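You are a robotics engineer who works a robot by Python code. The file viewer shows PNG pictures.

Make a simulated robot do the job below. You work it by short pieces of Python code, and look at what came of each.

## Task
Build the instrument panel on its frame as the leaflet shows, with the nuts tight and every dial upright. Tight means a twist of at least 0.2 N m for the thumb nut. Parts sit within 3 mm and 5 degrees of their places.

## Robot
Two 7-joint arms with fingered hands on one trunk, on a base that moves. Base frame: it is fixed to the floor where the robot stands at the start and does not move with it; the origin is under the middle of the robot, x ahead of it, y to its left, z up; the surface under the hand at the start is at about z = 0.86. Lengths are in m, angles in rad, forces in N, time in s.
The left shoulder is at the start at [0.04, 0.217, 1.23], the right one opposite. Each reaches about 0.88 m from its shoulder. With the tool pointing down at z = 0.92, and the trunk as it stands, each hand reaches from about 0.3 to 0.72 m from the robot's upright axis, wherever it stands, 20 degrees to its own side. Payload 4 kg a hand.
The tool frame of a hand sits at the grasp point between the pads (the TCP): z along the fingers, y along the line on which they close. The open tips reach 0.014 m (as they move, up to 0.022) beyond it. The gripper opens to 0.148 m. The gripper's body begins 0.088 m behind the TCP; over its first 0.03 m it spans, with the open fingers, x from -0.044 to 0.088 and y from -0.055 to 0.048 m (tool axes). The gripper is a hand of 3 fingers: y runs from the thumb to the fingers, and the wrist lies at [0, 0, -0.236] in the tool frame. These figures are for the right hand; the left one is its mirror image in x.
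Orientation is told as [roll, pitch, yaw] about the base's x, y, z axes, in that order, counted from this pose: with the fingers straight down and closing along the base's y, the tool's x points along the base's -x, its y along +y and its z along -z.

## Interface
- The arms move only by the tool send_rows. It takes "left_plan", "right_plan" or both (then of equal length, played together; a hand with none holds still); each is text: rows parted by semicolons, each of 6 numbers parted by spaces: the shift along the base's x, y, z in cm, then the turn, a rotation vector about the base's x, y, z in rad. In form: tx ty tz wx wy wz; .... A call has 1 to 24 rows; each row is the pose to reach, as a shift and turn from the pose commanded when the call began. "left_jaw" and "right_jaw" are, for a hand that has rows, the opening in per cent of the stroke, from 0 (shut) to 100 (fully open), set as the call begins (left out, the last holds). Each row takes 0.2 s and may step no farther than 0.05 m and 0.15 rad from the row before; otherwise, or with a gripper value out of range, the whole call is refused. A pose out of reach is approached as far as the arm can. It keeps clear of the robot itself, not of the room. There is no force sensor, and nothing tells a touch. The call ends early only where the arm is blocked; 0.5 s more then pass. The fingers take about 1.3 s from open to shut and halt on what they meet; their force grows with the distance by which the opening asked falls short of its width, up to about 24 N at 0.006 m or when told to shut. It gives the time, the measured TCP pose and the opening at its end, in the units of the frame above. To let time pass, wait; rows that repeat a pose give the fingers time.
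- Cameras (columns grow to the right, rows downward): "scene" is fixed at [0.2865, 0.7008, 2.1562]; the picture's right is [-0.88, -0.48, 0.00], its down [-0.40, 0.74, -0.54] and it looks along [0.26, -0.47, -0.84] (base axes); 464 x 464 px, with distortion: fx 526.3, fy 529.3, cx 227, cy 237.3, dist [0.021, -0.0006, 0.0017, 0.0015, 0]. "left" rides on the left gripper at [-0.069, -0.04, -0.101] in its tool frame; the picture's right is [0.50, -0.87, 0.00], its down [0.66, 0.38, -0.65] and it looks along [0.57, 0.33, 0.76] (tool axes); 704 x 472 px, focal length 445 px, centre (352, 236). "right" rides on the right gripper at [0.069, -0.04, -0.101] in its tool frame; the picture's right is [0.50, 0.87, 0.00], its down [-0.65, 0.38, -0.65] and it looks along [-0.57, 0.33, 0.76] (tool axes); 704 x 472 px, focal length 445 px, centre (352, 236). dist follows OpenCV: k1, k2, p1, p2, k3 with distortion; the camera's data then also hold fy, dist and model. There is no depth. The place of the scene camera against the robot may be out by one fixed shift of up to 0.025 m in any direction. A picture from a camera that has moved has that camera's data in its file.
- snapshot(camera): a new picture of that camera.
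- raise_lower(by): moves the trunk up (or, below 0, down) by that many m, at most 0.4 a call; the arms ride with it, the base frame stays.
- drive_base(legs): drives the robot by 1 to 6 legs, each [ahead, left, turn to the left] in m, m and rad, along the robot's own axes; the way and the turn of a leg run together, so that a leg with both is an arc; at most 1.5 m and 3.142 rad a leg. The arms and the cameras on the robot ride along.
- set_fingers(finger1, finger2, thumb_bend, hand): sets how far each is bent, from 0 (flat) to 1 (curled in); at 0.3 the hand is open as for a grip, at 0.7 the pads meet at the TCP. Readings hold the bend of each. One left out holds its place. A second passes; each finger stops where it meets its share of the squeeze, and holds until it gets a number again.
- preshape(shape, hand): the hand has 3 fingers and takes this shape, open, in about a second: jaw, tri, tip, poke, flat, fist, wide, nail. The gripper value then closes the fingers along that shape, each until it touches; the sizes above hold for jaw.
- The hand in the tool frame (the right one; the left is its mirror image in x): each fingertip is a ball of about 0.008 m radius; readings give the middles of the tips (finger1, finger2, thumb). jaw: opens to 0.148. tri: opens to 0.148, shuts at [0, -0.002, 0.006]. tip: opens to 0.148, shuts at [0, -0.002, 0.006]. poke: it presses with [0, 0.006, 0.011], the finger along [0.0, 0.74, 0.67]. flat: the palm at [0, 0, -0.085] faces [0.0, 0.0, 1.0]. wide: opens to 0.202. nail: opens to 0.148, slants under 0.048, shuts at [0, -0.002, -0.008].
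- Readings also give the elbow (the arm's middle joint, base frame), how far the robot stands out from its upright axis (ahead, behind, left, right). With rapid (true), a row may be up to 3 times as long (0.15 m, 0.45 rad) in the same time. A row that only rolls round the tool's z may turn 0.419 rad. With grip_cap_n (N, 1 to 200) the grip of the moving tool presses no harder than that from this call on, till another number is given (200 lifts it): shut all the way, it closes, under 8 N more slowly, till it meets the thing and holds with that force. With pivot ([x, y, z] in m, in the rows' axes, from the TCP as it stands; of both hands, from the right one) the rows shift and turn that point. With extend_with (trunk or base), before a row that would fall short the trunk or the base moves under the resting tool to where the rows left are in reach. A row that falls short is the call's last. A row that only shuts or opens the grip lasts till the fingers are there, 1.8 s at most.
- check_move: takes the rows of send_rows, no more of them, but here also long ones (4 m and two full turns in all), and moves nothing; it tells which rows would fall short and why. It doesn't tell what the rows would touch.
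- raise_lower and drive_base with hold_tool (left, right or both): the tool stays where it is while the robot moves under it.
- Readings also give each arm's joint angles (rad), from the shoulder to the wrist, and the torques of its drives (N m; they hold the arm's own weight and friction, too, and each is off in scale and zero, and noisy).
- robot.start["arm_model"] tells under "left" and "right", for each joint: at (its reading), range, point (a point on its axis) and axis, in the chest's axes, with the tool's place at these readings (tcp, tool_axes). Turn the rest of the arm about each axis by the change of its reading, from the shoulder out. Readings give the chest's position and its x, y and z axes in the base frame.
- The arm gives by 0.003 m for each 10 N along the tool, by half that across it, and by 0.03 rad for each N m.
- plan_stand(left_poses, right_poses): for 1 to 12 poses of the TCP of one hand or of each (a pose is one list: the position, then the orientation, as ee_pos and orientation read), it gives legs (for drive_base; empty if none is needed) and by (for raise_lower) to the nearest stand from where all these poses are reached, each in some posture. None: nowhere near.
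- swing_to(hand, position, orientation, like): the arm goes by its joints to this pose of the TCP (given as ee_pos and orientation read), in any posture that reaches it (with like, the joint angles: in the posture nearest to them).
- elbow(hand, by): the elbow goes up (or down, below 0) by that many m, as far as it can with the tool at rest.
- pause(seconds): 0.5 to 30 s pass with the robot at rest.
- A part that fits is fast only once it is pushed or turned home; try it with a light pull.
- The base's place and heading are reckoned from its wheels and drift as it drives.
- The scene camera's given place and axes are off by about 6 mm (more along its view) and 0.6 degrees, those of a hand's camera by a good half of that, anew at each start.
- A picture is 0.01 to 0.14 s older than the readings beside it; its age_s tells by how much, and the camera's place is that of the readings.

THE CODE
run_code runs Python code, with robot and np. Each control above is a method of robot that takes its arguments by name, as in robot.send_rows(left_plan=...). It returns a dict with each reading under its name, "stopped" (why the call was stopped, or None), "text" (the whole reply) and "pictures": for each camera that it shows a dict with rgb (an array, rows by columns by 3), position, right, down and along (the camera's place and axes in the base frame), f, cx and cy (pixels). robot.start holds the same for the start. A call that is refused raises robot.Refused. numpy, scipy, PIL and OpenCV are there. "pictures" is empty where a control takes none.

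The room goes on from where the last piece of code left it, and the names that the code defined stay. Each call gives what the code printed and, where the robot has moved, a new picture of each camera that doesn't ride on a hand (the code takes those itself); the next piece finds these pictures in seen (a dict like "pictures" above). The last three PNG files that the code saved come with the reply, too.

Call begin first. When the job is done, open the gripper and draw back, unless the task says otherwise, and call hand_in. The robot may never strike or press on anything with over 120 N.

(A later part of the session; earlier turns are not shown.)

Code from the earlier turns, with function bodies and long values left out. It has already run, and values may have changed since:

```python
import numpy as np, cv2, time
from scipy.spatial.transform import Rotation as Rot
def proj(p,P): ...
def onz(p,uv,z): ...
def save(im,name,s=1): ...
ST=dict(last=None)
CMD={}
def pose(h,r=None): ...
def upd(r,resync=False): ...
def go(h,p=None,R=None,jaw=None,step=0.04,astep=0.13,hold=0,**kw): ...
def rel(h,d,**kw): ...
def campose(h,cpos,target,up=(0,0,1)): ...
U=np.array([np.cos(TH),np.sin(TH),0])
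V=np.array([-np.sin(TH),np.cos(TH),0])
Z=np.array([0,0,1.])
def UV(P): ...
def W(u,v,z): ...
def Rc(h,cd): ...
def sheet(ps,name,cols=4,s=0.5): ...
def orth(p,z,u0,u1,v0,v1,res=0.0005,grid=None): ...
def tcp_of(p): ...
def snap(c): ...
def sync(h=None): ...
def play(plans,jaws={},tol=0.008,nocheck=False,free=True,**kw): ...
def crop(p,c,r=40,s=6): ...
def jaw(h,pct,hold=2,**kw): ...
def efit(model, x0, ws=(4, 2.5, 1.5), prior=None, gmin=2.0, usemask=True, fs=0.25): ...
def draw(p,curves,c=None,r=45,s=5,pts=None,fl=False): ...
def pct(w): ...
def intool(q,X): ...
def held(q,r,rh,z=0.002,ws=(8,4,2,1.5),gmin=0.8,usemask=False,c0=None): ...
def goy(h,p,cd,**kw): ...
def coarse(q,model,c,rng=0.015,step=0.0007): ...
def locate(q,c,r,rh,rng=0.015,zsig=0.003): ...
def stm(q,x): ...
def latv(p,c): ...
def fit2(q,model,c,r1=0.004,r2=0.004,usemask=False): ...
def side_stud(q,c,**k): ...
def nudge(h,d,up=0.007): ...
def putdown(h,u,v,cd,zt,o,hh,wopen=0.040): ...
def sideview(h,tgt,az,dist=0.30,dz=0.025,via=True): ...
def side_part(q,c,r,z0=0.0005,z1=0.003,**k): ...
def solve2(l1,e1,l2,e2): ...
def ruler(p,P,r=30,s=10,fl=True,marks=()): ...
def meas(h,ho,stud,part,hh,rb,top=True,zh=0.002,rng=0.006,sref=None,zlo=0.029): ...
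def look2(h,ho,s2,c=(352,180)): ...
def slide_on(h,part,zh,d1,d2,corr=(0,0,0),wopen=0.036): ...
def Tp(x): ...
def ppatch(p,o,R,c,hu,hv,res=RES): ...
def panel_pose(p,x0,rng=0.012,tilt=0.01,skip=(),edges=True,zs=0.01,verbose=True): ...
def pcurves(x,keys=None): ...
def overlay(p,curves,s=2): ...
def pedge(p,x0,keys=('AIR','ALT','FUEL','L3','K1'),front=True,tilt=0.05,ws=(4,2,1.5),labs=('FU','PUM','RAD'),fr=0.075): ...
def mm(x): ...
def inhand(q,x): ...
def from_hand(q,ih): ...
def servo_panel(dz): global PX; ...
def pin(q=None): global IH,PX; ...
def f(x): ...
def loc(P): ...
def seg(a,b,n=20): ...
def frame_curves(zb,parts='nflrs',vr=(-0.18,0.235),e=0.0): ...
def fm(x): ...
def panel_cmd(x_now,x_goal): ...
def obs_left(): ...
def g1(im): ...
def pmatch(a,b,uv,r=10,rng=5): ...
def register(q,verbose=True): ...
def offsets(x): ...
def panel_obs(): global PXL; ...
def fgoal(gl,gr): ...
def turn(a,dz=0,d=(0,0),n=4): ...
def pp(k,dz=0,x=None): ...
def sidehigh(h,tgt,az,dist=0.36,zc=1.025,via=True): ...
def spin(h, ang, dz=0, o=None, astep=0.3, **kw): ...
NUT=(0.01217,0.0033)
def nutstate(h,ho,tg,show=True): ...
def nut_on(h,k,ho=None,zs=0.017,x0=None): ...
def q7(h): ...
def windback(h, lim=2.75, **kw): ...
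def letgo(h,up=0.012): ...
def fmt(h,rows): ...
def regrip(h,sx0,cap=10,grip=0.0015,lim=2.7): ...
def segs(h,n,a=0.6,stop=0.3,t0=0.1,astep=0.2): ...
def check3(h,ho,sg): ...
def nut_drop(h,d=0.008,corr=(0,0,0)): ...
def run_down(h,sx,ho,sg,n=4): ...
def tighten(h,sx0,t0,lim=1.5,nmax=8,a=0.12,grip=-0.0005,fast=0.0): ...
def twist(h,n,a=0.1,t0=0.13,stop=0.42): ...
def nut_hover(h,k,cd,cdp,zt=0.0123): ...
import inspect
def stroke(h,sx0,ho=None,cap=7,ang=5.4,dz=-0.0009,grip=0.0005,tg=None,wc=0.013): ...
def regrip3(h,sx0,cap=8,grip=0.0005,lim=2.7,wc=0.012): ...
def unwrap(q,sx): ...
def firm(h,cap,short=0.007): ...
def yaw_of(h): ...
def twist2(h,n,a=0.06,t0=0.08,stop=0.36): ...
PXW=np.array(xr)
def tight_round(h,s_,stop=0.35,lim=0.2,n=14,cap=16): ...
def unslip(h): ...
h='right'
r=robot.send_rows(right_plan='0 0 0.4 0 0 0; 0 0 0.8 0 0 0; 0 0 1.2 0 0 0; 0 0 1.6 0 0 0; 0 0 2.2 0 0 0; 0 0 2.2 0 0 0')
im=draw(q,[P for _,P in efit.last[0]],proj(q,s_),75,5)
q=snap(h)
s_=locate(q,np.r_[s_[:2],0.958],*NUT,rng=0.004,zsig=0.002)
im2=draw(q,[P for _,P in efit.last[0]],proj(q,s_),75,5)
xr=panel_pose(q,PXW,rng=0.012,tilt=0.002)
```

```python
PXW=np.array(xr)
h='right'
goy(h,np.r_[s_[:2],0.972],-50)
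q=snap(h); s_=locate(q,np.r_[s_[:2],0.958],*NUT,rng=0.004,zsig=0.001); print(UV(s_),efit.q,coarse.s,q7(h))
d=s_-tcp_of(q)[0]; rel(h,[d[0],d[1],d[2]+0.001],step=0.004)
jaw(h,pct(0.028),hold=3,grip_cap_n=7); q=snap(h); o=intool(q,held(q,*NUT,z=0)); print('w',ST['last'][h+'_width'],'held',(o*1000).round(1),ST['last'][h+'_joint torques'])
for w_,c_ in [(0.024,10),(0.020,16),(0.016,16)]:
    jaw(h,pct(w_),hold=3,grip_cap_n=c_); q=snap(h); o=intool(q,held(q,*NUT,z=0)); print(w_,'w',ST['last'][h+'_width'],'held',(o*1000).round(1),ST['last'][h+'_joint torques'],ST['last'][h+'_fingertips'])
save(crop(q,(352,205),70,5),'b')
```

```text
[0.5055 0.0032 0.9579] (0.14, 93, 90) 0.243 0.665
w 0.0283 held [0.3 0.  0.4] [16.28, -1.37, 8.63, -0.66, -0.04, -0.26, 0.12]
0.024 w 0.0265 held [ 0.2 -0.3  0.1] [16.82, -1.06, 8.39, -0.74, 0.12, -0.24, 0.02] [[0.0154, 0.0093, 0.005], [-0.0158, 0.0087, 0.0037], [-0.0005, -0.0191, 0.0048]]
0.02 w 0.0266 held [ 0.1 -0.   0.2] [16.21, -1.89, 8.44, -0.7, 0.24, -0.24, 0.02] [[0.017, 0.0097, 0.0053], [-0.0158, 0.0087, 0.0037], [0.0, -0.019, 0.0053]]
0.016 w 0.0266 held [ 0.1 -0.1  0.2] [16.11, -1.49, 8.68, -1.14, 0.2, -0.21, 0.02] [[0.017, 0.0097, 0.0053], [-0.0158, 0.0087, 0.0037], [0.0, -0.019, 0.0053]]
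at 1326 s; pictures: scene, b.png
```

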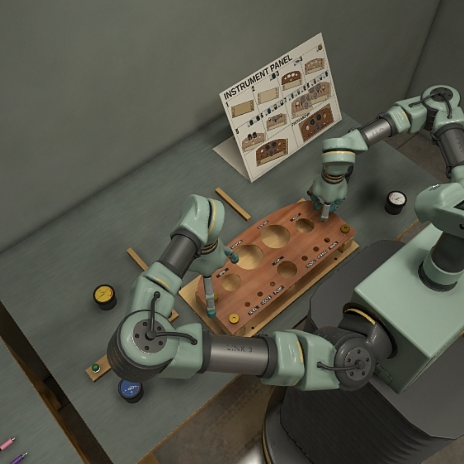

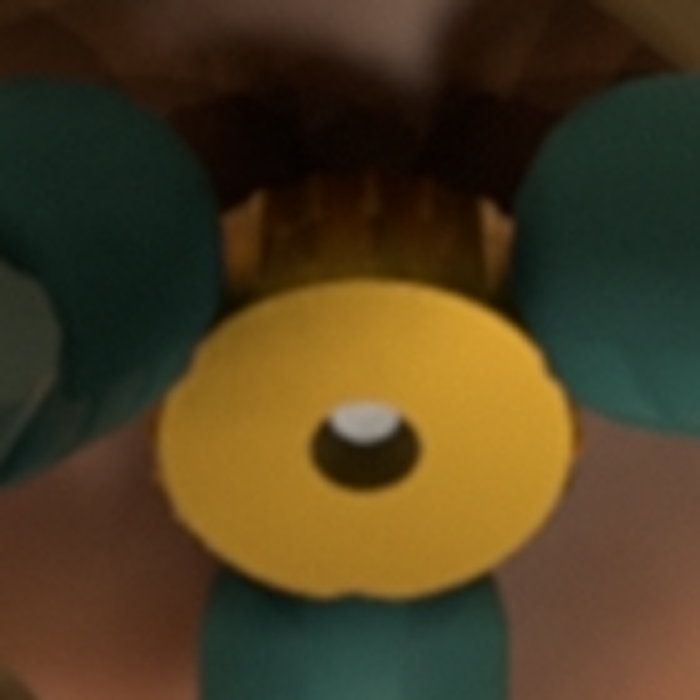

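```python
twist2(h,12,a=0.05,t0=0.13,stop=0.33)
```

```text
0.73 twist -0.04 lag 1 w 0.0265 nut [ 0.2 -0.1  0.3] [0.15, 0.01] [ 16.5   8.9 -15.1   8.7   0.  -19. ]
0.77 twist 0.04 lag 5 w 0.0265 nut [ 0.3 -0.1  0.3] [0.1, 0.16] [ 17.1   8.7 -15.7   9.9   0.  -19. ]
0.83 twist 0.08 lag 0 w 0.0258 nut [0.2 0.1 0.3] [-0.33, 0.09] [ 15.1   8.2 -15.7   9.9   0.  -19. ]
0.86 twist 0.13 lag 10 w 0.0252 nut [ 0.3 -0.1  0.2] [-0.01, 0.09] [ 15.1   8.2 -13.7  10.    0.2 -17.6]
0.91 twist 0.14 lag 7 w 0.0252 nut [ 0.4 -0.2  0.1] [0.28, 0.11] [ 15.1   8.2 -13.7  10.    0.2 -17.6]
0.95 twist 0.22 lag 11 w 0.0252 nut [ 0.1 -0.1  0.2] [0.58, 0.12] [ 15.1   8.2 -13.7  10.   -0.1 -17.7]
1.0 twist 0.3 lag 15 w 0.0251 nut [-0.1 -0.2  0.3] [0.39, 0.27] [ 15.8   7.9 -14.8  10.   -0.1 -17.7]
1.04 twist 0.31 lag 12 w 0.0255 nut [-0.5 -0.3  0.4] [0.32, -0.06] [ 15.5   8.8 -14.8   8.6  -0.1 -17.7]
1.08 twist 0.34 lag 15 w 0.0255 nut [-0.5 -0.2  0.5] [0.15, 0.06] [ 15.5   8.8 -16.5   9.   -0.1 -17.7]
at 1332 s; pictures: scene, a.png
```

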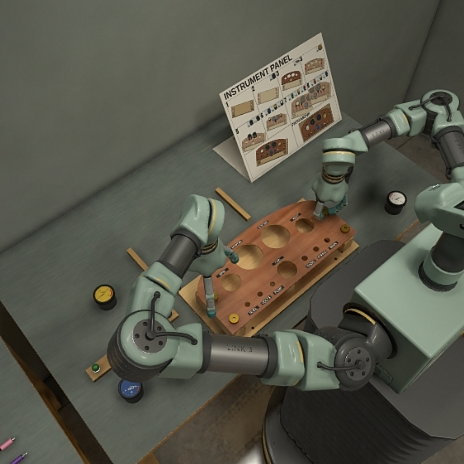

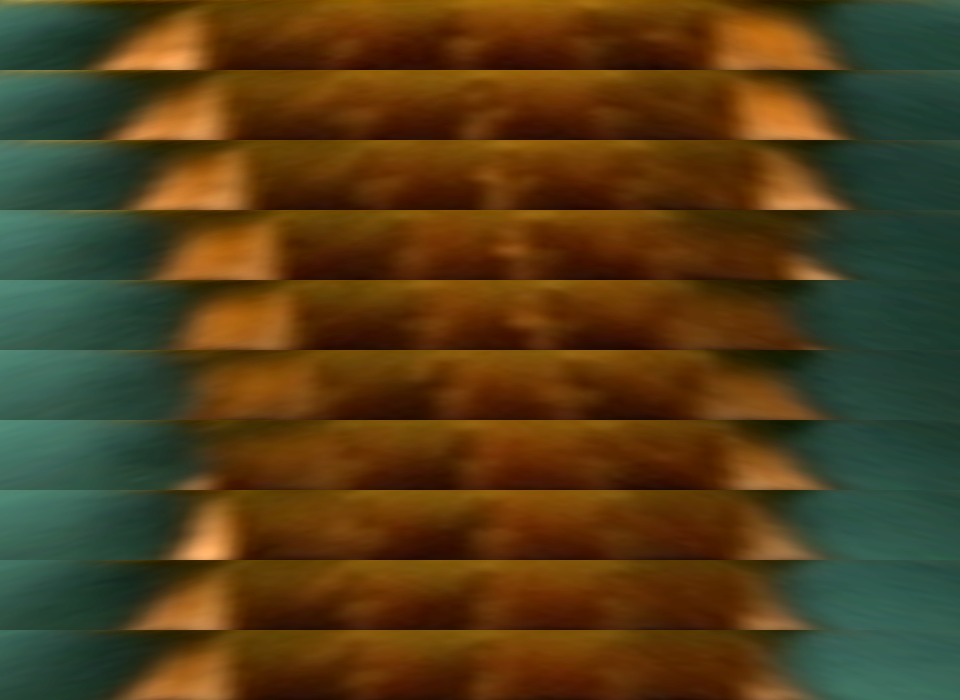

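```python
twist2(h,2,a=0.05,t0=0.13,stop=0.37)
jaw(h,pct(0.030),hold=2,grip_cap_n=5); letgo(h,0.03)
goy(h,pp('RN',0.016+0.03),-50,step=0.02); rel(h,[0,0,-0.016],step=0.008)
q=snap(h); s_=locate(q,pp('RN',0.016),*NUT,rng=0.005,zsig=0.001); print(UV(s_),UV(pp('RN',0.016)),efit.q,coarse.s,q7(h))
d=s_-tcp_of(q)[0]; rel(h,[d[0],d[1],d[2]+0.001],step=0.004)
def soft_grip(h):
    jaw(h,pct(0.028),hold=3,grip_cap_n=7)
    for w_,c_ in [(0.024,10),(0.020,16),(0.016,16)]:
        jaw(h,pct(w_),hold=3,grip_cap_n=c_); q=snap(h); o=intool(q,held(q,*NUT,z=0)); print(w_,'w',ST['last'][h+'_width'],'held',(o*1000).round(1),ST['last'][h+'_joint torques'],ST['last'][h+'_fingertips'])
        assert np.hypot(*o[:2])<0.002
soft_grip(h)
twist2(h,12,a=0.05,t0=0.13,stop=0.33)
```

```text
1.13 twist 0.37 lag 17 w 0.0256 nut [-0.5 -0.1  0.6] [0.0, -0.17] [ 15.5   8.8 -16.5   9.   -0.1 -17.7]
1.18 twist 0.29 lag 13 w 0.0256 nut [-0.7 -0.   0.9] [0.33, 0.05] [ 15.5   8.8 -16.5   9.   -0.1 -17.7]
[0.4257 0.0019 0.9566] [0.4256 0.0026 0.958 ] (0.13, 93, 90) 0.232 0.906
0.024 w 0.0259 held [-0.2 -0.1 -0.3] [15.17, -0.41, 7.96, -1.23, -0.3, -0.01, 0.08] [[0.0152, 0.0092, 0.005], [-0.0156, 0.0095, 0.005], [-0.0002, -0.0193, 0.005]]
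0.02 w 0.0262 held [-0.1 -0.2 -0.4] [15.28, -0.79, 8.07, -1.23, -0.42, -0.02, 0.09] [[0.0152, 0.0092, 0.005], [-0.0156, 0.0095, 0.005], [-0.0002, -0.0174, 0.0047]]
0.016 w 0.0262 held [-0.1 -0.2 -0.3] [15.27, -0.38, 8.16, -1.18, -0.47, -0.09, 0.12] [[0.0152, 0.0092, 0.005], [-0.0156, 0.0095, 0.005], [-0.0002, -0.0174, 0.0047]]
0.94 twist 0.07 lag 6 w 0.0259 nut [-0.2 -0.1 -0.2] [-0.39, 0.19] [ 16.    9.1 -14.4   9.8   0.  -18.4]
0.98 twist 0.14 lag 9 w 0.0257 nut [ 0.  -0.1 -0.2] [-0.51, 0.27] [ 15.9   7.3 -14.4   9.8   0.  -18.4]
1.03 twist 0.16 lag 9 w 0.0259 nut [-0.   0.2 -0.4] [-0.68, 0.19] [ 15.9   7.3 -13.1  10.2   0.  -18.4]
1.07 twist 0.22 lag 11 w 0.0261 nut [-0.3 -0.1 -0.2] [-0.35, 0.1] [ 15.9   7.3 -15.2  11.3   0.5 -17.9]
1.12 twist 0.14 lag 7 w 0.026 nut [-0.5 -0.4 -0.2] [-0.31, 0.02] [ 15.9   7.3 -15.    9.6   0.5 -17.9]
1.16 twist 0.1 lag 7 w 0.0261 nut [ 0.  -0.2  0.1] [-0.53, -0.04] [ 14.   10.6 -16.8   6.9   0.5 -17.9]
1.2 twist 0.07 lag 10 w 0.026 nut [-0.  -0.3  0.4] [-0.56, 0.37] [ 15.2   9.8 -16.8   6.9   0.5 -17.9]
1.25 twist 0.07 lag 11 w 0.0259 nut [ 0.5 -0.2  0.1] [-0.35, 0.39] [ 15.5   8.5 -15.3   7.7   0.1 -18.4]
1.29 twist 0.08 lag 9 w 0.0259 nut [ 0.6 -0.3 -0. ] [-0.53, 0.58] [ 15.5   8.5 -14.4   9.2   0.1 -18.4]
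1.33 twist 0.11 lag 11 w 0.0259 nut [ 0.5 -0.2  0.1] [-0.4, 0.63] [ 15.7   7.9 -14.4   9.2   0.1 -18.4]
1.38 twist 0.14 lag 15 w 0.026 nut [ 0.5 -0.2  0.3] [-0.59, 0.44] [ 17.    7.8 -14.    9.7   0.1 -18.4]
1.42 twist 0.21 lag 10 w 0.0256 nut [0.2 0.1 0.9] [-0.19, 0.61] [ 17.    7.8 -14.    9.7   0.1 -18.4]
at 1354 s; pictures: scene, a.png
```

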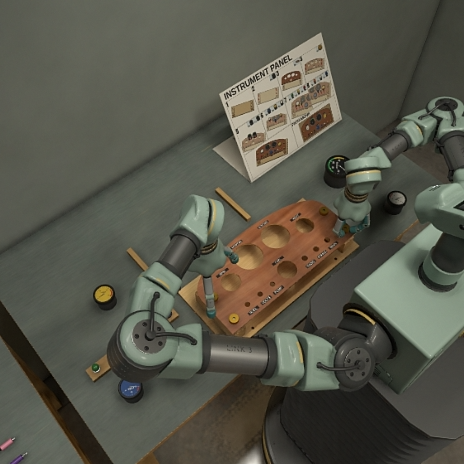

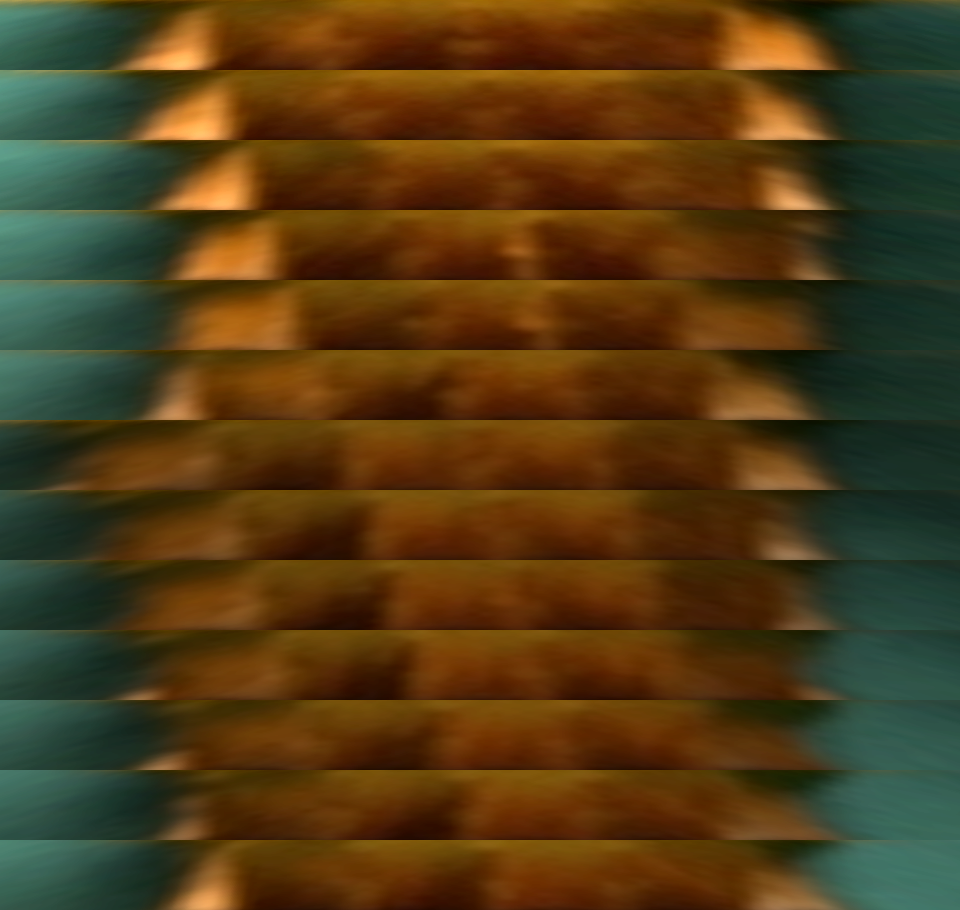

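```python
jaw(h,pct(0.016),hold=3,grip_cap_n=20); print(ST['last'][h+'_width'],ST['last'][h+'_joint torques'],ST['last'][h+'_fingertips'])
twist2(h,6,a=0.05,t0=0.13,stop=0.32)
```

```text
0.0263 [15.32, 1.6, 7.53, -0.97, 0.03, 0.61, 0.27] [[0.0165, 0.0085, 0.0039], [-0.014, 0.0097, 0.0036], [0.0006, -0.0167, 0.0035]]
1.46 twist 0.32 lag 14 w 0.0262 nut [-0.1  0.4  1. ] [0.0, 0.69] [ 16.5   8.5 -14.    9.7   0.6 -16.7]
1.52 twist 0.4 lag 12 w 0.0262 nut [-0.2  0.3  0.7] [-0.22, 0.68] [ 15.5   8.  -13.5   9.8   0.6 -16.7]
at 1357 s; pictures: scene, a.png
```

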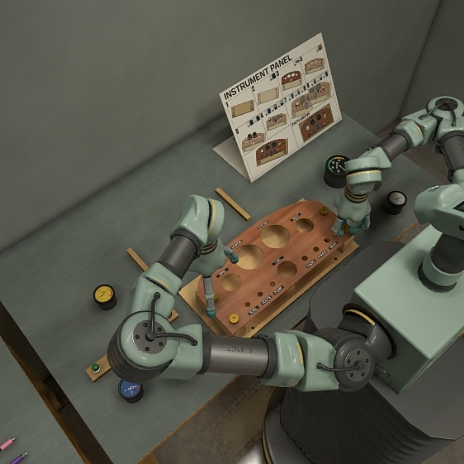

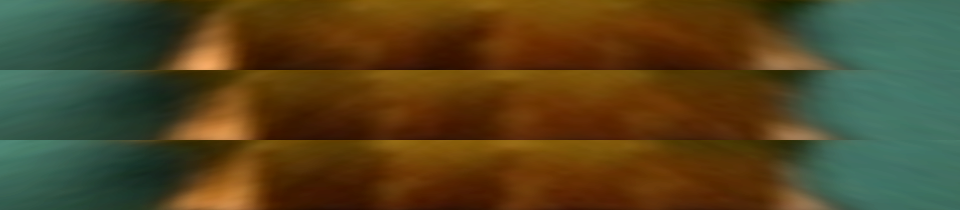

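```python
h='right'
jaw(h,pct(0.030),hold=2,grip_cap_n=5); letgo(h,0.03); rel(h,[0,0,0.08],step=0.025)
import os,glob
print(sorted(glob.glob('*.png')),os.getcwd())
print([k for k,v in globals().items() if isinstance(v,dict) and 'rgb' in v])
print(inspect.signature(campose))
```

```text
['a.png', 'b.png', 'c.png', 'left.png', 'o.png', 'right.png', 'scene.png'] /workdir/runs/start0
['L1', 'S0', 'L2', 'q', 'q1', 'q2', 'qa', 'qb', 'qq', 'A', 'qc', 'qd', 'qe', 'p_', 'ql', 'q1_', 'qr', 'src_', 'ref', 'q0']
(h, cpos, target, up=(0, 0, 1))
at 1362 s; pictures: scene
```

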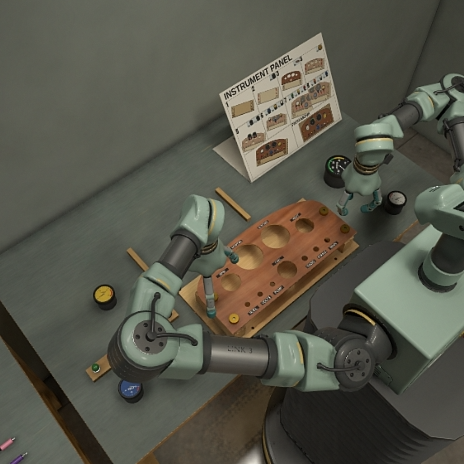

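```python
h='right'
goy(h,W(0.60,-0.06,1.10),-178,step=0.04,jaw=100); go(h,W(0.68,-0.06,1.07),step=0.03)
qa=snap(h); save(draw(qa,[],(352,236),352,2,fl=True),'a')
go(h,W(0.68,-0.22,1.07),step=0.03)
qb=snap(h); save(draw(qb,[],(352,236),352,2,fl=True),'b')
```

```text
at 1368 s; pictures: scene, a.png, b.png
```

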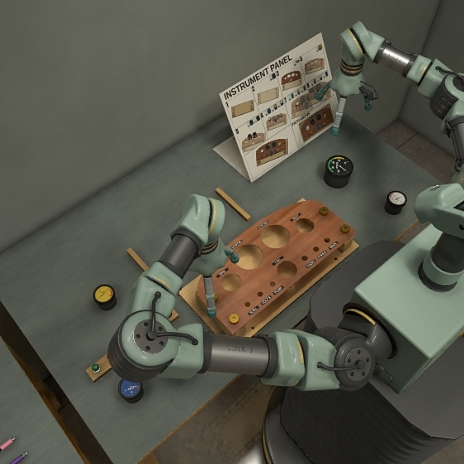

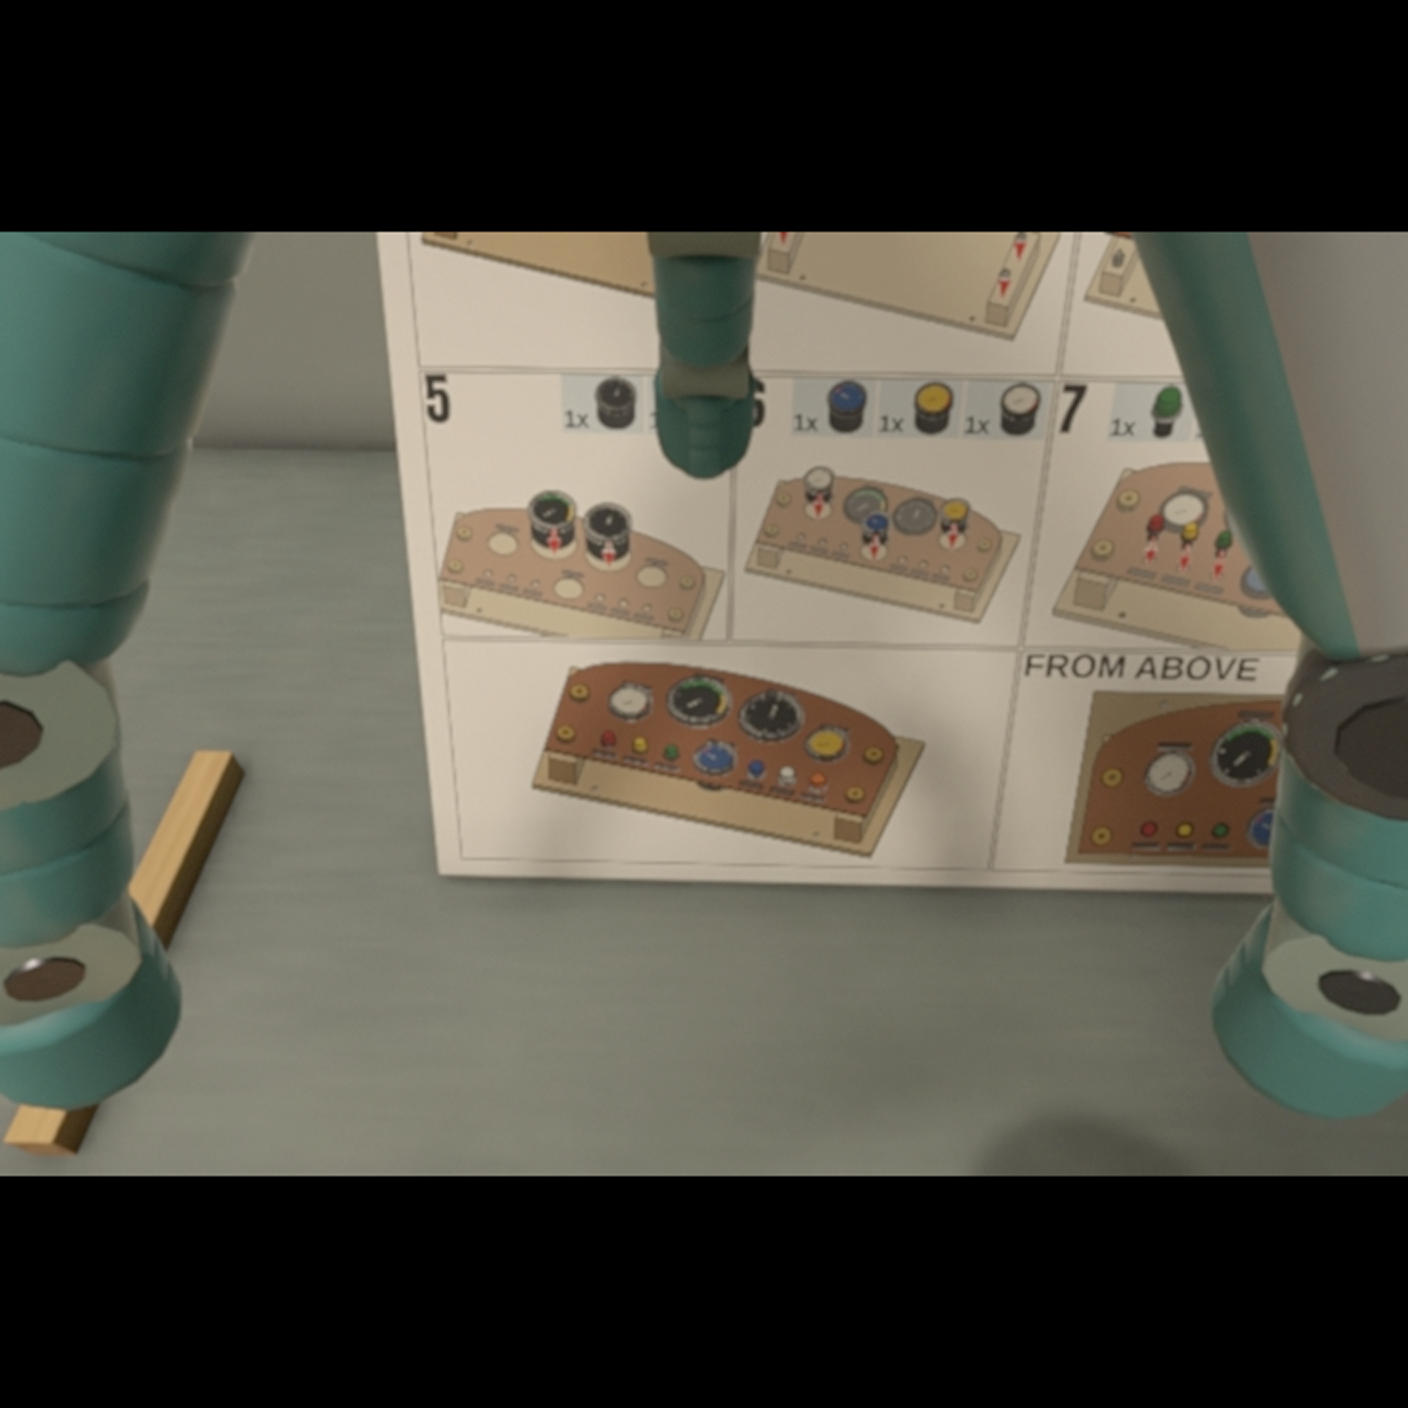

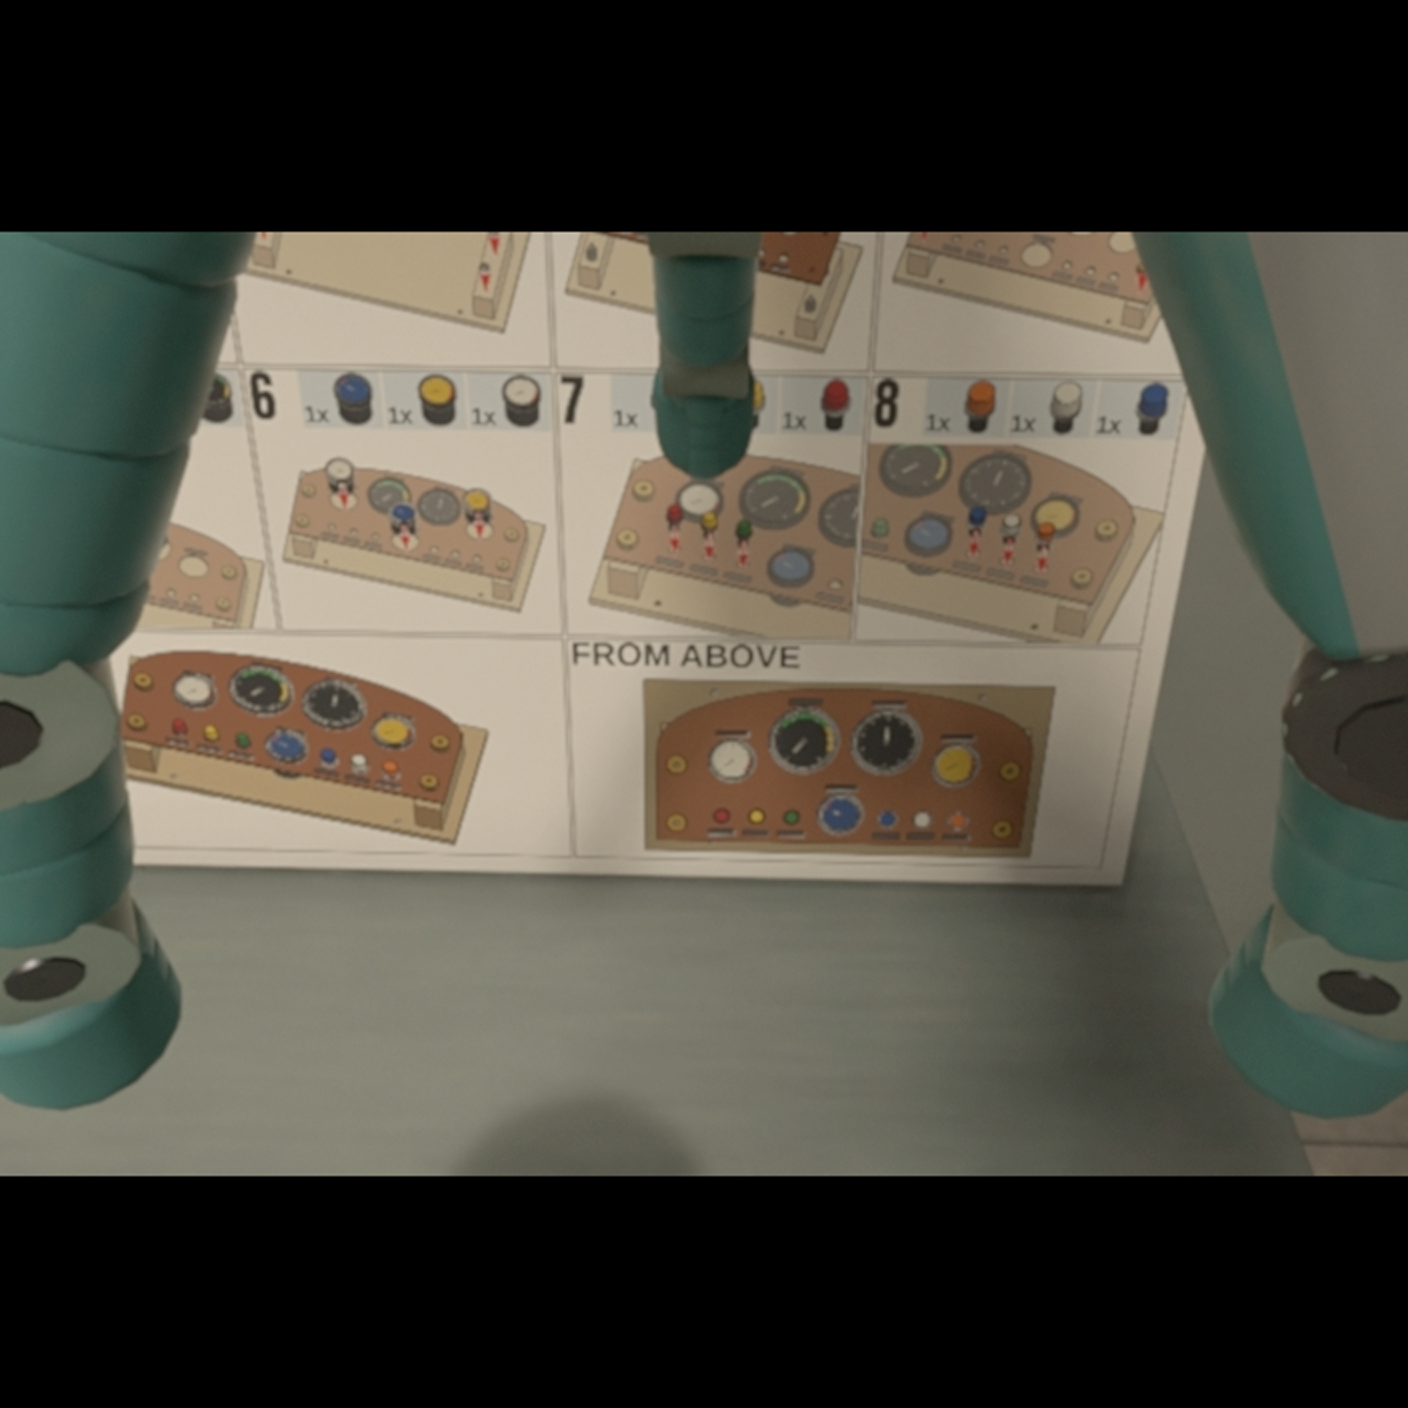

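```python
h='right'
go(h,W(0.605,-0.175,1.03),step=0.03); goy(h,W(0.605,-0.175,0.985),-140,step=0.02)
qa=snap(h)
goy(h,W(0.605,-0.175,0.985),-50,step=0.02)
qb=snap(h)
sheet([draw(qa,[],(352,236),236,2),draw(qb,[],(352,236),236,2)],'a',2,0.8)
sheet([orth(qq,0.925,0.545,0.665,-0.235,-0.115,res=0.00016,grid=0.02) for qq in (qa,qb)],'b',2,1)
```

```text
at 1374 s; pictures: scene, a.png, b.png
```

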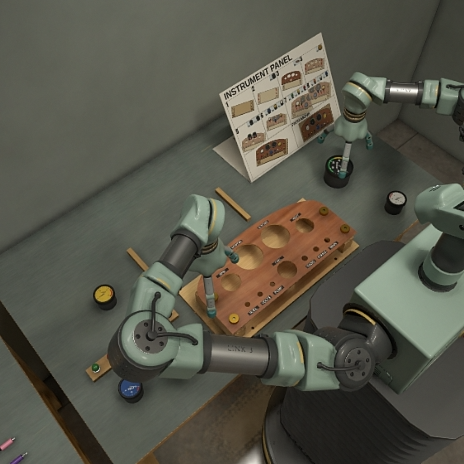

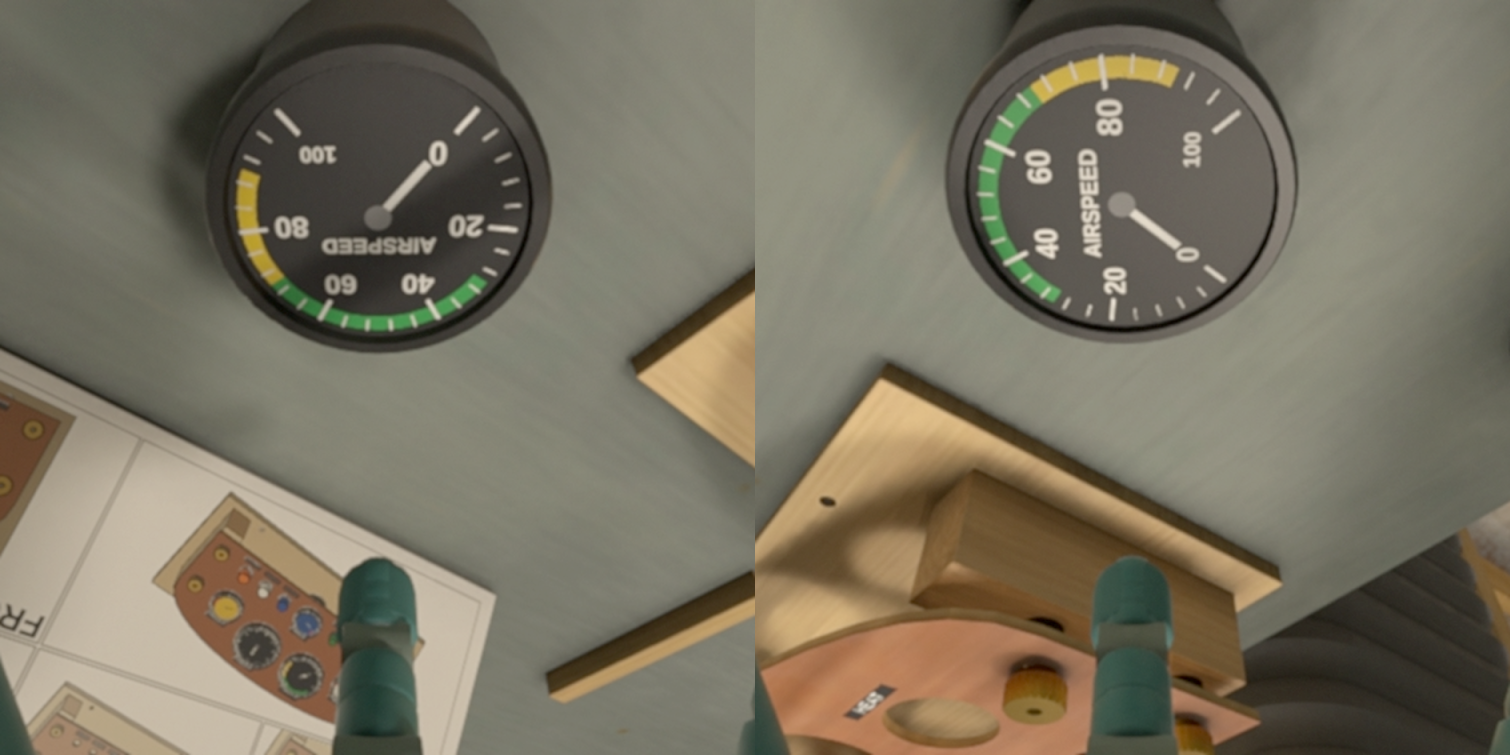

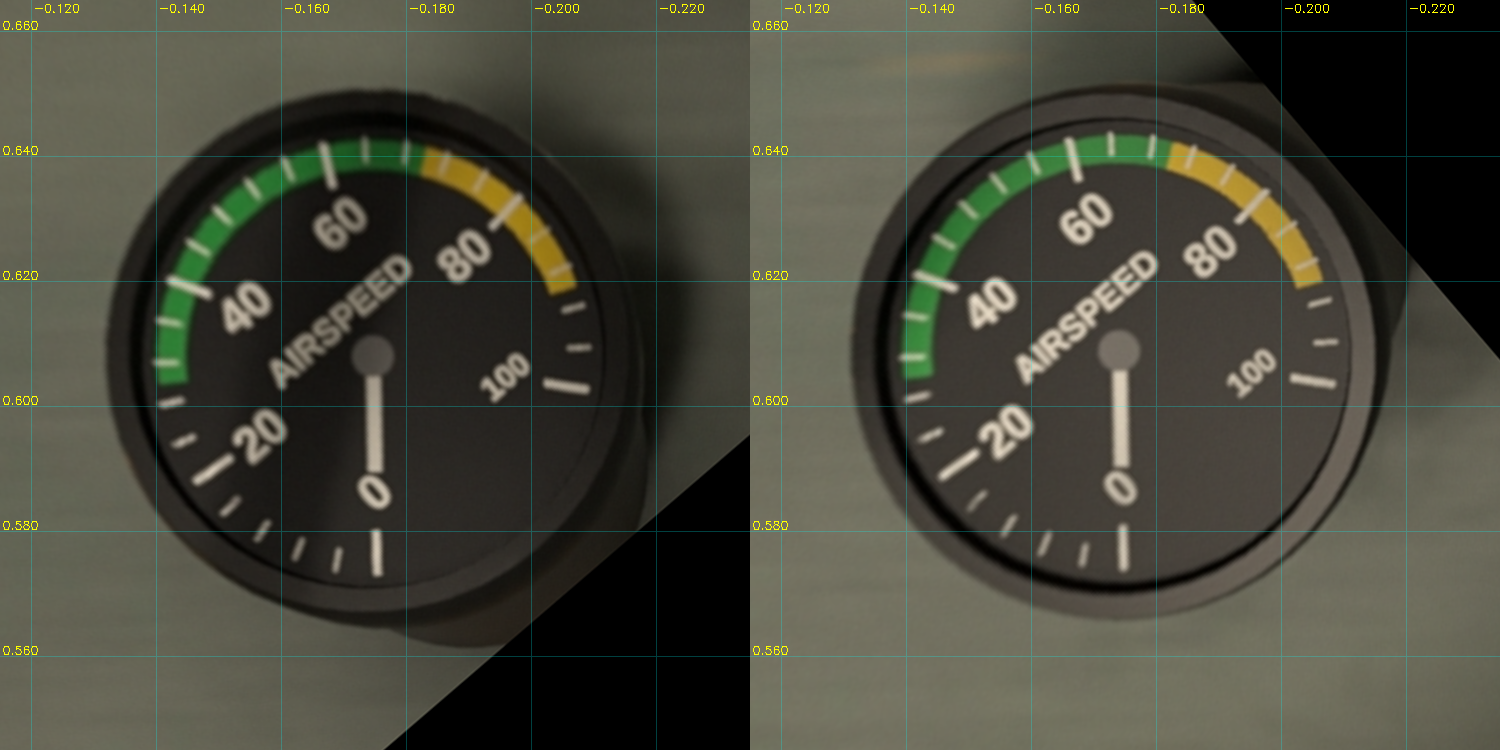

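```python
h='right'
QA=[qa,qb]
go(h,W(0.58,-0.17,1.08),step=0.03)
cA=W(0.6083,-0.1743,0.924)
upd(robot.preshape(shape='jaw',hand=h),True); jaw(h,100,hold=2)
import traceback
for az in [-110,-120,-100,-130]:
    p,R=campose(h,cA+0.27*(U*np.cos(np.radians(az))+V*np.sin(np.radians(az)))+[0,0,0.04],cA-[0,0,0.03],up=(0,0,-1))
    print(az,UV(p),R[:,2].round(2),R[:,1].round(2))
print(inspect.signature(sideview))
import dis
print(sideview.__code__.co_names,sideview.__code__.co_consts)
```

```text
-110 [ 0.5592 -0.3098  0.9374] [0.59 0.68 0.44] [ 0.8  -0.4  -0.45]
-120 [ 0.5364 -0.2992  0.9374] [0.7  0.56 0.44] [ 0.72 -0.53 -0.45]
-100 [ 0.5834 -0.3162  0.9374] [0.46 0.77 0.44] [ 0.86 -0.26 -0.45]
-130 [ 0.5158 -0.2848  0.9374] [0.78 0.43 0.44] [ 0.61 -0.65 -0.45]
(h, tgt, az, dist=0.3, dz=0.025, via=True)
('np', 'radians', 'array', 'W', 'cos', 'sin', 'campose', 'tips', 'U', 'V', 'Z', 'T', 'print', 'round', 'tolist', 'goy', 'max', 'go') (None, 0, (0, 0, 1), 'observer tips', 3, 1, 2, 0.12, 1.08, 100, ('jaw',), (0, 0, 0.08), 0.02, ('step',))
at 1377 s; pictures: scene
```

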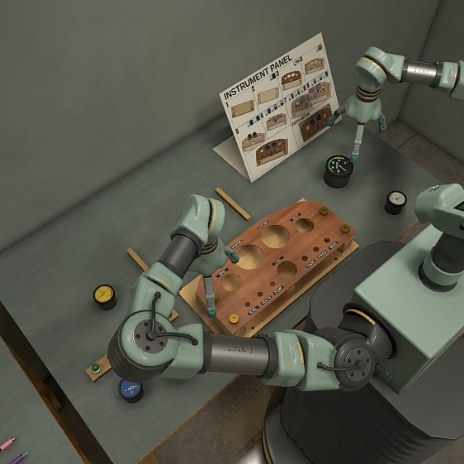

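```python
sidehigh('right',W(0.54,-0.19,0.90),-95,dist=0.30,zc=1.0)
qs=snap('right'); print(UV(np.array(qs['position'])))
save(draw(qs,[],(352,236),352,2,fl=True),'a')
sheet([draw(qs,[],proj(qs,cA-[0,0,0.03]),80,5,fl=True),draw(qs,[],proj(qs,W(0.417,-0.22,0.885)),80,5,fl=True)],'b',2,1)
```

```text
observer tips [[0.452, -0.377, 0.96], [0.53, -0.303, 1.053], [0.594, -0.39, 0.961]]
[ 0.5154 -0.4916  0.9996]
at 1383 s; pictures: scene, a.png, b.png
```

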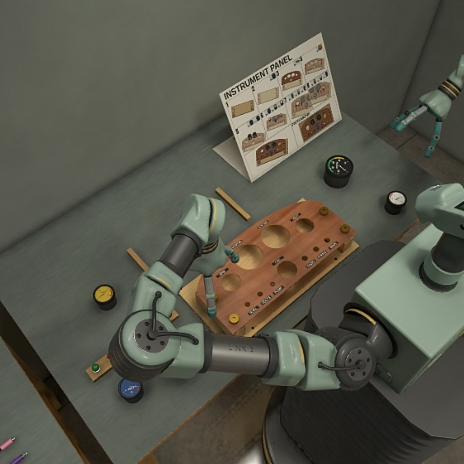

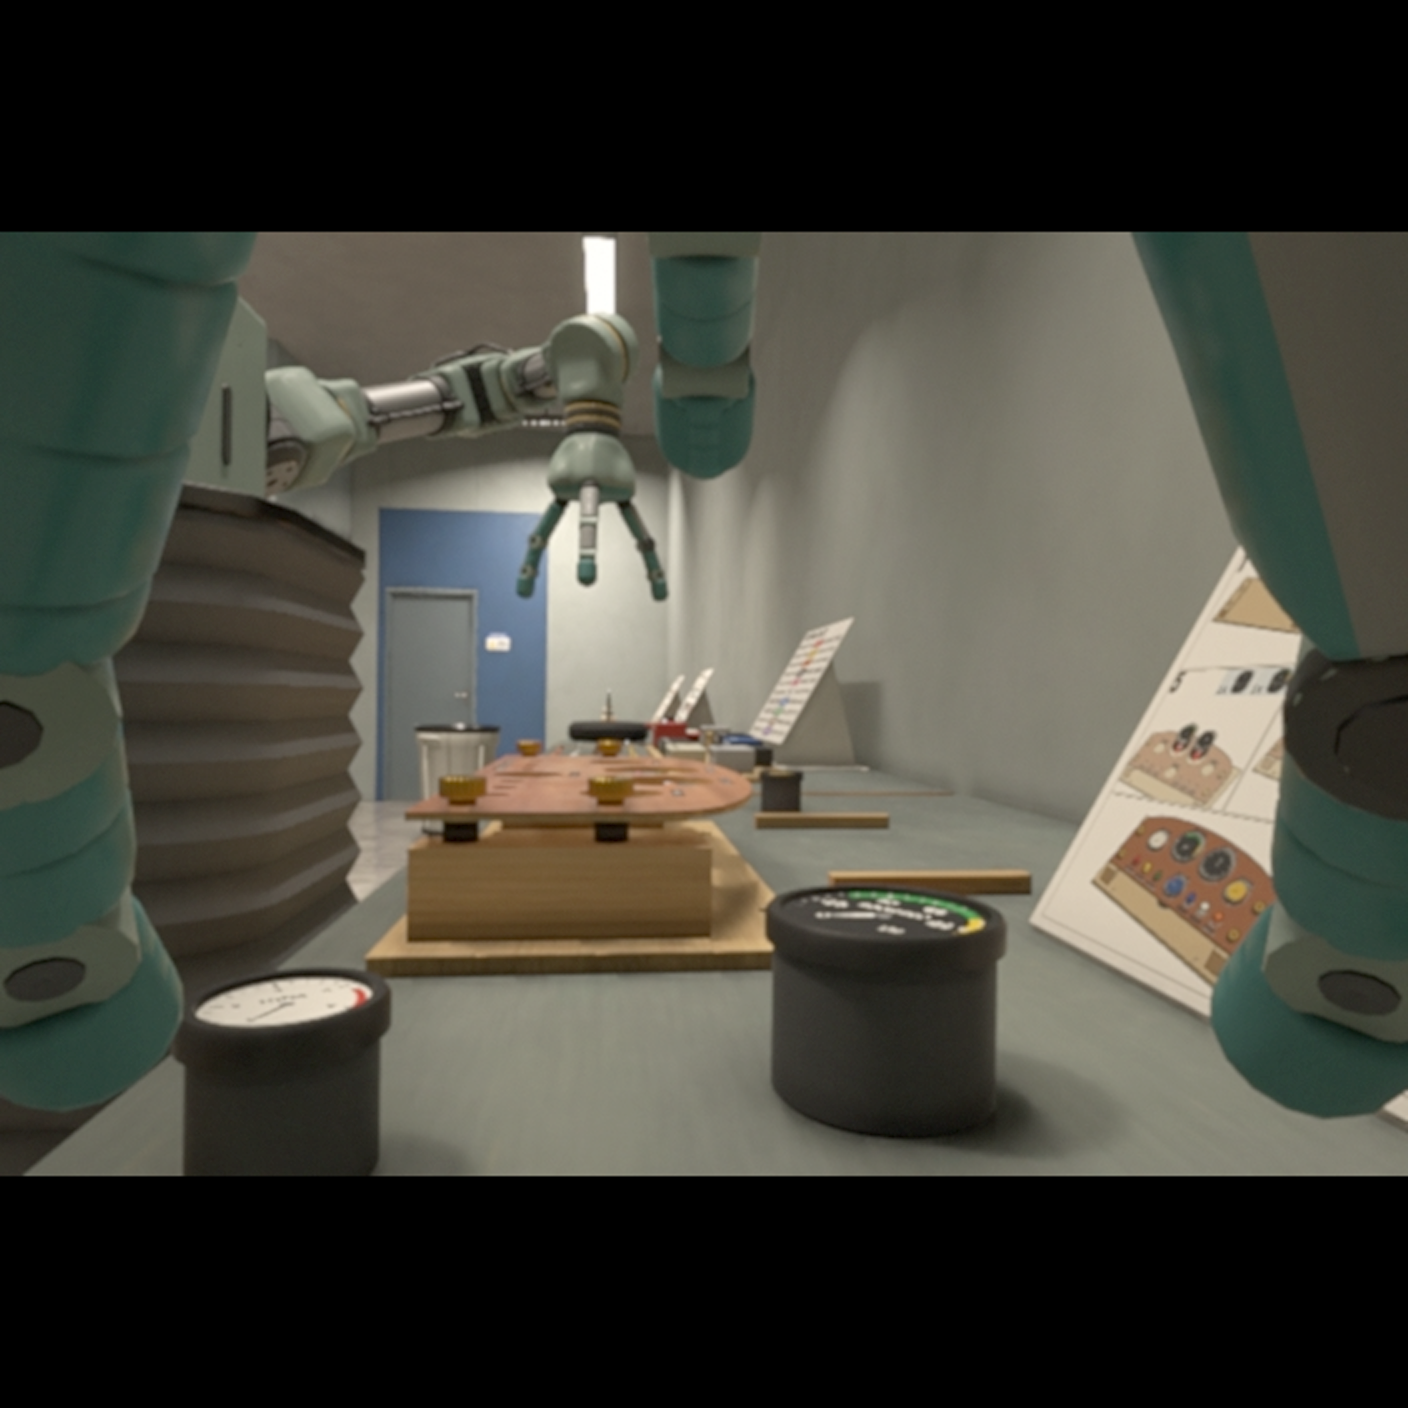

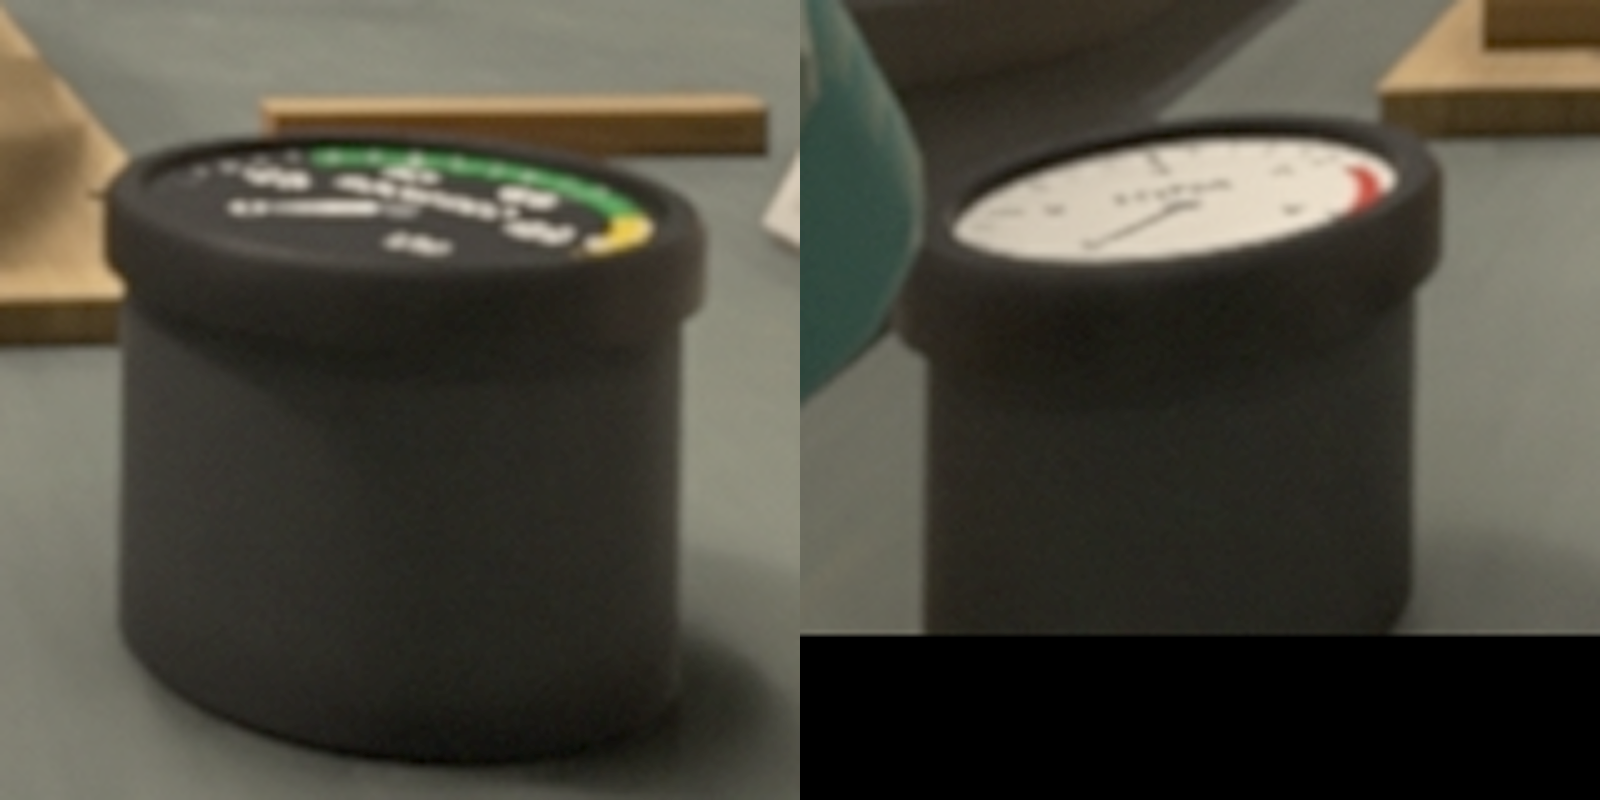

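```python
from scipy.optimize import least_squares
def Rd(x):
    # dial axes: col0 = its 'up', col1 = its left, col2 = face normal ; x=[X,Y,Z,yaw(table),tilt about U,tilt about V]
    B=np.array([U,V,Z]).T
    return B@Rot.from_rotvec([x[4],x[5],0]).as_matrix()@Rot.from_rotvec([0,0,x[3]]).as_matrix()
def fwarp(q,x,r,res=0.0004,img=None):
    n=int(round(r/res)); g=-np.arange(-n,n+1)*res; A_,B_=np.meshgrid(g,g,indexing='ij'); R=Rd(x)
    P=np.array(x[:3])+A_.reshape(-1,1)*R[:,0]+B_.reshape(-1,1)*R[:,1]
    px=np.array(proj(q,P)).reshape(2*n+1,2*n+1,2).astype(np.float32)
    im=cv2.remap(q['rgb'] if img is None else img,px[...,0],px[...,1],cv2.INTER_LINEAR)
    return im,np.hypot(A_,B_)<=r
def nband(g,m,s):
    m=m.astype(np.float32); B=lambda a,k: cv2.GaussianBlur(a,(0,0),k)
    a=B(g*m,s)/(B(m,s)+1e-3); b=B(g*m,3*s+2)/(B(m,3*s+2)+1e-3); d=(a-b)*m
    return d/np.sqrt((d**2).sum()/m.sum()+1e-9)
def lg(q): return np.log(q['rgb'].astype(np.float32).mean(2)+25)
def fmask(q):
    a=cv2.GaussianBlur(q['rgb'],(0,0),1.5).astype(np.float32); R_,G_,B_=a[...,0],a[...,1],a[...,2]
    t=(G_>R_*1.15+3)&(B_>R_*1.02)&(B_<G_*1.15)&(B_>G_*0.75)
    t=cv2.morphologyEx(t.astype(np.uint8),cv2.MORPH_OPEN,np.ones((7,7),np.uint8))
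    return 1-cv2.dilate(t,np.ones((7,7),np.uint8)).astype(np.float32)
def mk_tpl(q,x,r): g,m=fwarp(q,x,r,img=lg(q)); return dict(g=g,m=m,r=r)
def track(q,T,x0,scales=(5,2.5,1.0),tsig=0.05,zsig=0.01):
    L=lg(q); FM=fmask(q); x=np.array(x0,float); x0=np.array(x0,float); st=np.array([2e-4,2e-4,3e-4,0.004,0.006,0.006])
    for s in scales:
        for it in range(6):
            m=T['m']&(fwarp(q,x,T['r'],img=FM)[0]>0.99); t=nband(T['g'],m,s)[m]
            f=lambda y: nband(fwarp(q,y,T['r'],img=L)[0],m,s)[m]-t
            r0=f(x); J=np.array([(f(x+st*np.eye(6)[i])-f(x-st*np.eye(6)[i]))/2 for i in range(6)]).T
            w=1/np.sqrt(1+(r0/0.7)**2)/np.sqrt(m.sum())*10/np.sqrt(s)
            pw=np.array([0,0,1/zsig,0,1/tsig,1/tsig])*(0.1 if s<2 else 1.0)
            dx=np.linalg.lstsq(np.vstack([J*w[:,None],np.diag(pw*st)]),np.r_[-r0*w,-(x-x0)*pw],rcond=None)[0]*st
            x=x+dx
            if np.abs(dx/st).max()<0.1: break
    track.ncc=round(1-0.5*np.mean(f(x)**2),3); track.vis=round(m.sum()/T['m'].sum(),2); return x
def xs(x): return '%s yaw %.1f tilt %.1f %.1f ncc %s vis %s'%(UV(x[:3]),np.degrees(x[3]),np.degrees(x[4]),np.degrees(x[5]),track.ncc,track.vis)
xb=np.r_[onz(QA[1],proj(QA[1],W(0.6089,-0.1740,0.925)),0.924),np.radians(41.35),0,0]
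TA=mk_tpl(QA[1],xb,0.036)
print(UV(xb[:3]))
for qq in QA+[qs]: x=track(qq,TA,xb); print(xs(x))
im=cv2.resize(fwarp(QA[1],xb,0.044,res=0.0001)[0],None,fx=1,fy=1); n=im.shape[0]//2
im=im.copy(); cv2.line(im,(n,0),(n,2*n),(255,0,255),1)
for y in range(0,2*n,55): cv2.line(im,(0,y),(2*n,y),(255,0,255),1)
save(im,'a')
```

```text
[ 0.6086 -0.1736  0.924 ]
[ 0.6086 -0.1742  0.9238] yaw 41.3 tilt -0.1 -0.0 ncc 0.982 vis 1.0
[ 0.6086 -0.1736  0.924 ] yaw 41.4 tilt 0.0 0.0 ncc 1.0 vis 1.0
[ 0.6056 -0.1807  0.9244] yaw 40.7 tilt 0.1 1.0 ncc 0.366 vis 1.0
at 1383 s; pictures: a.png
```

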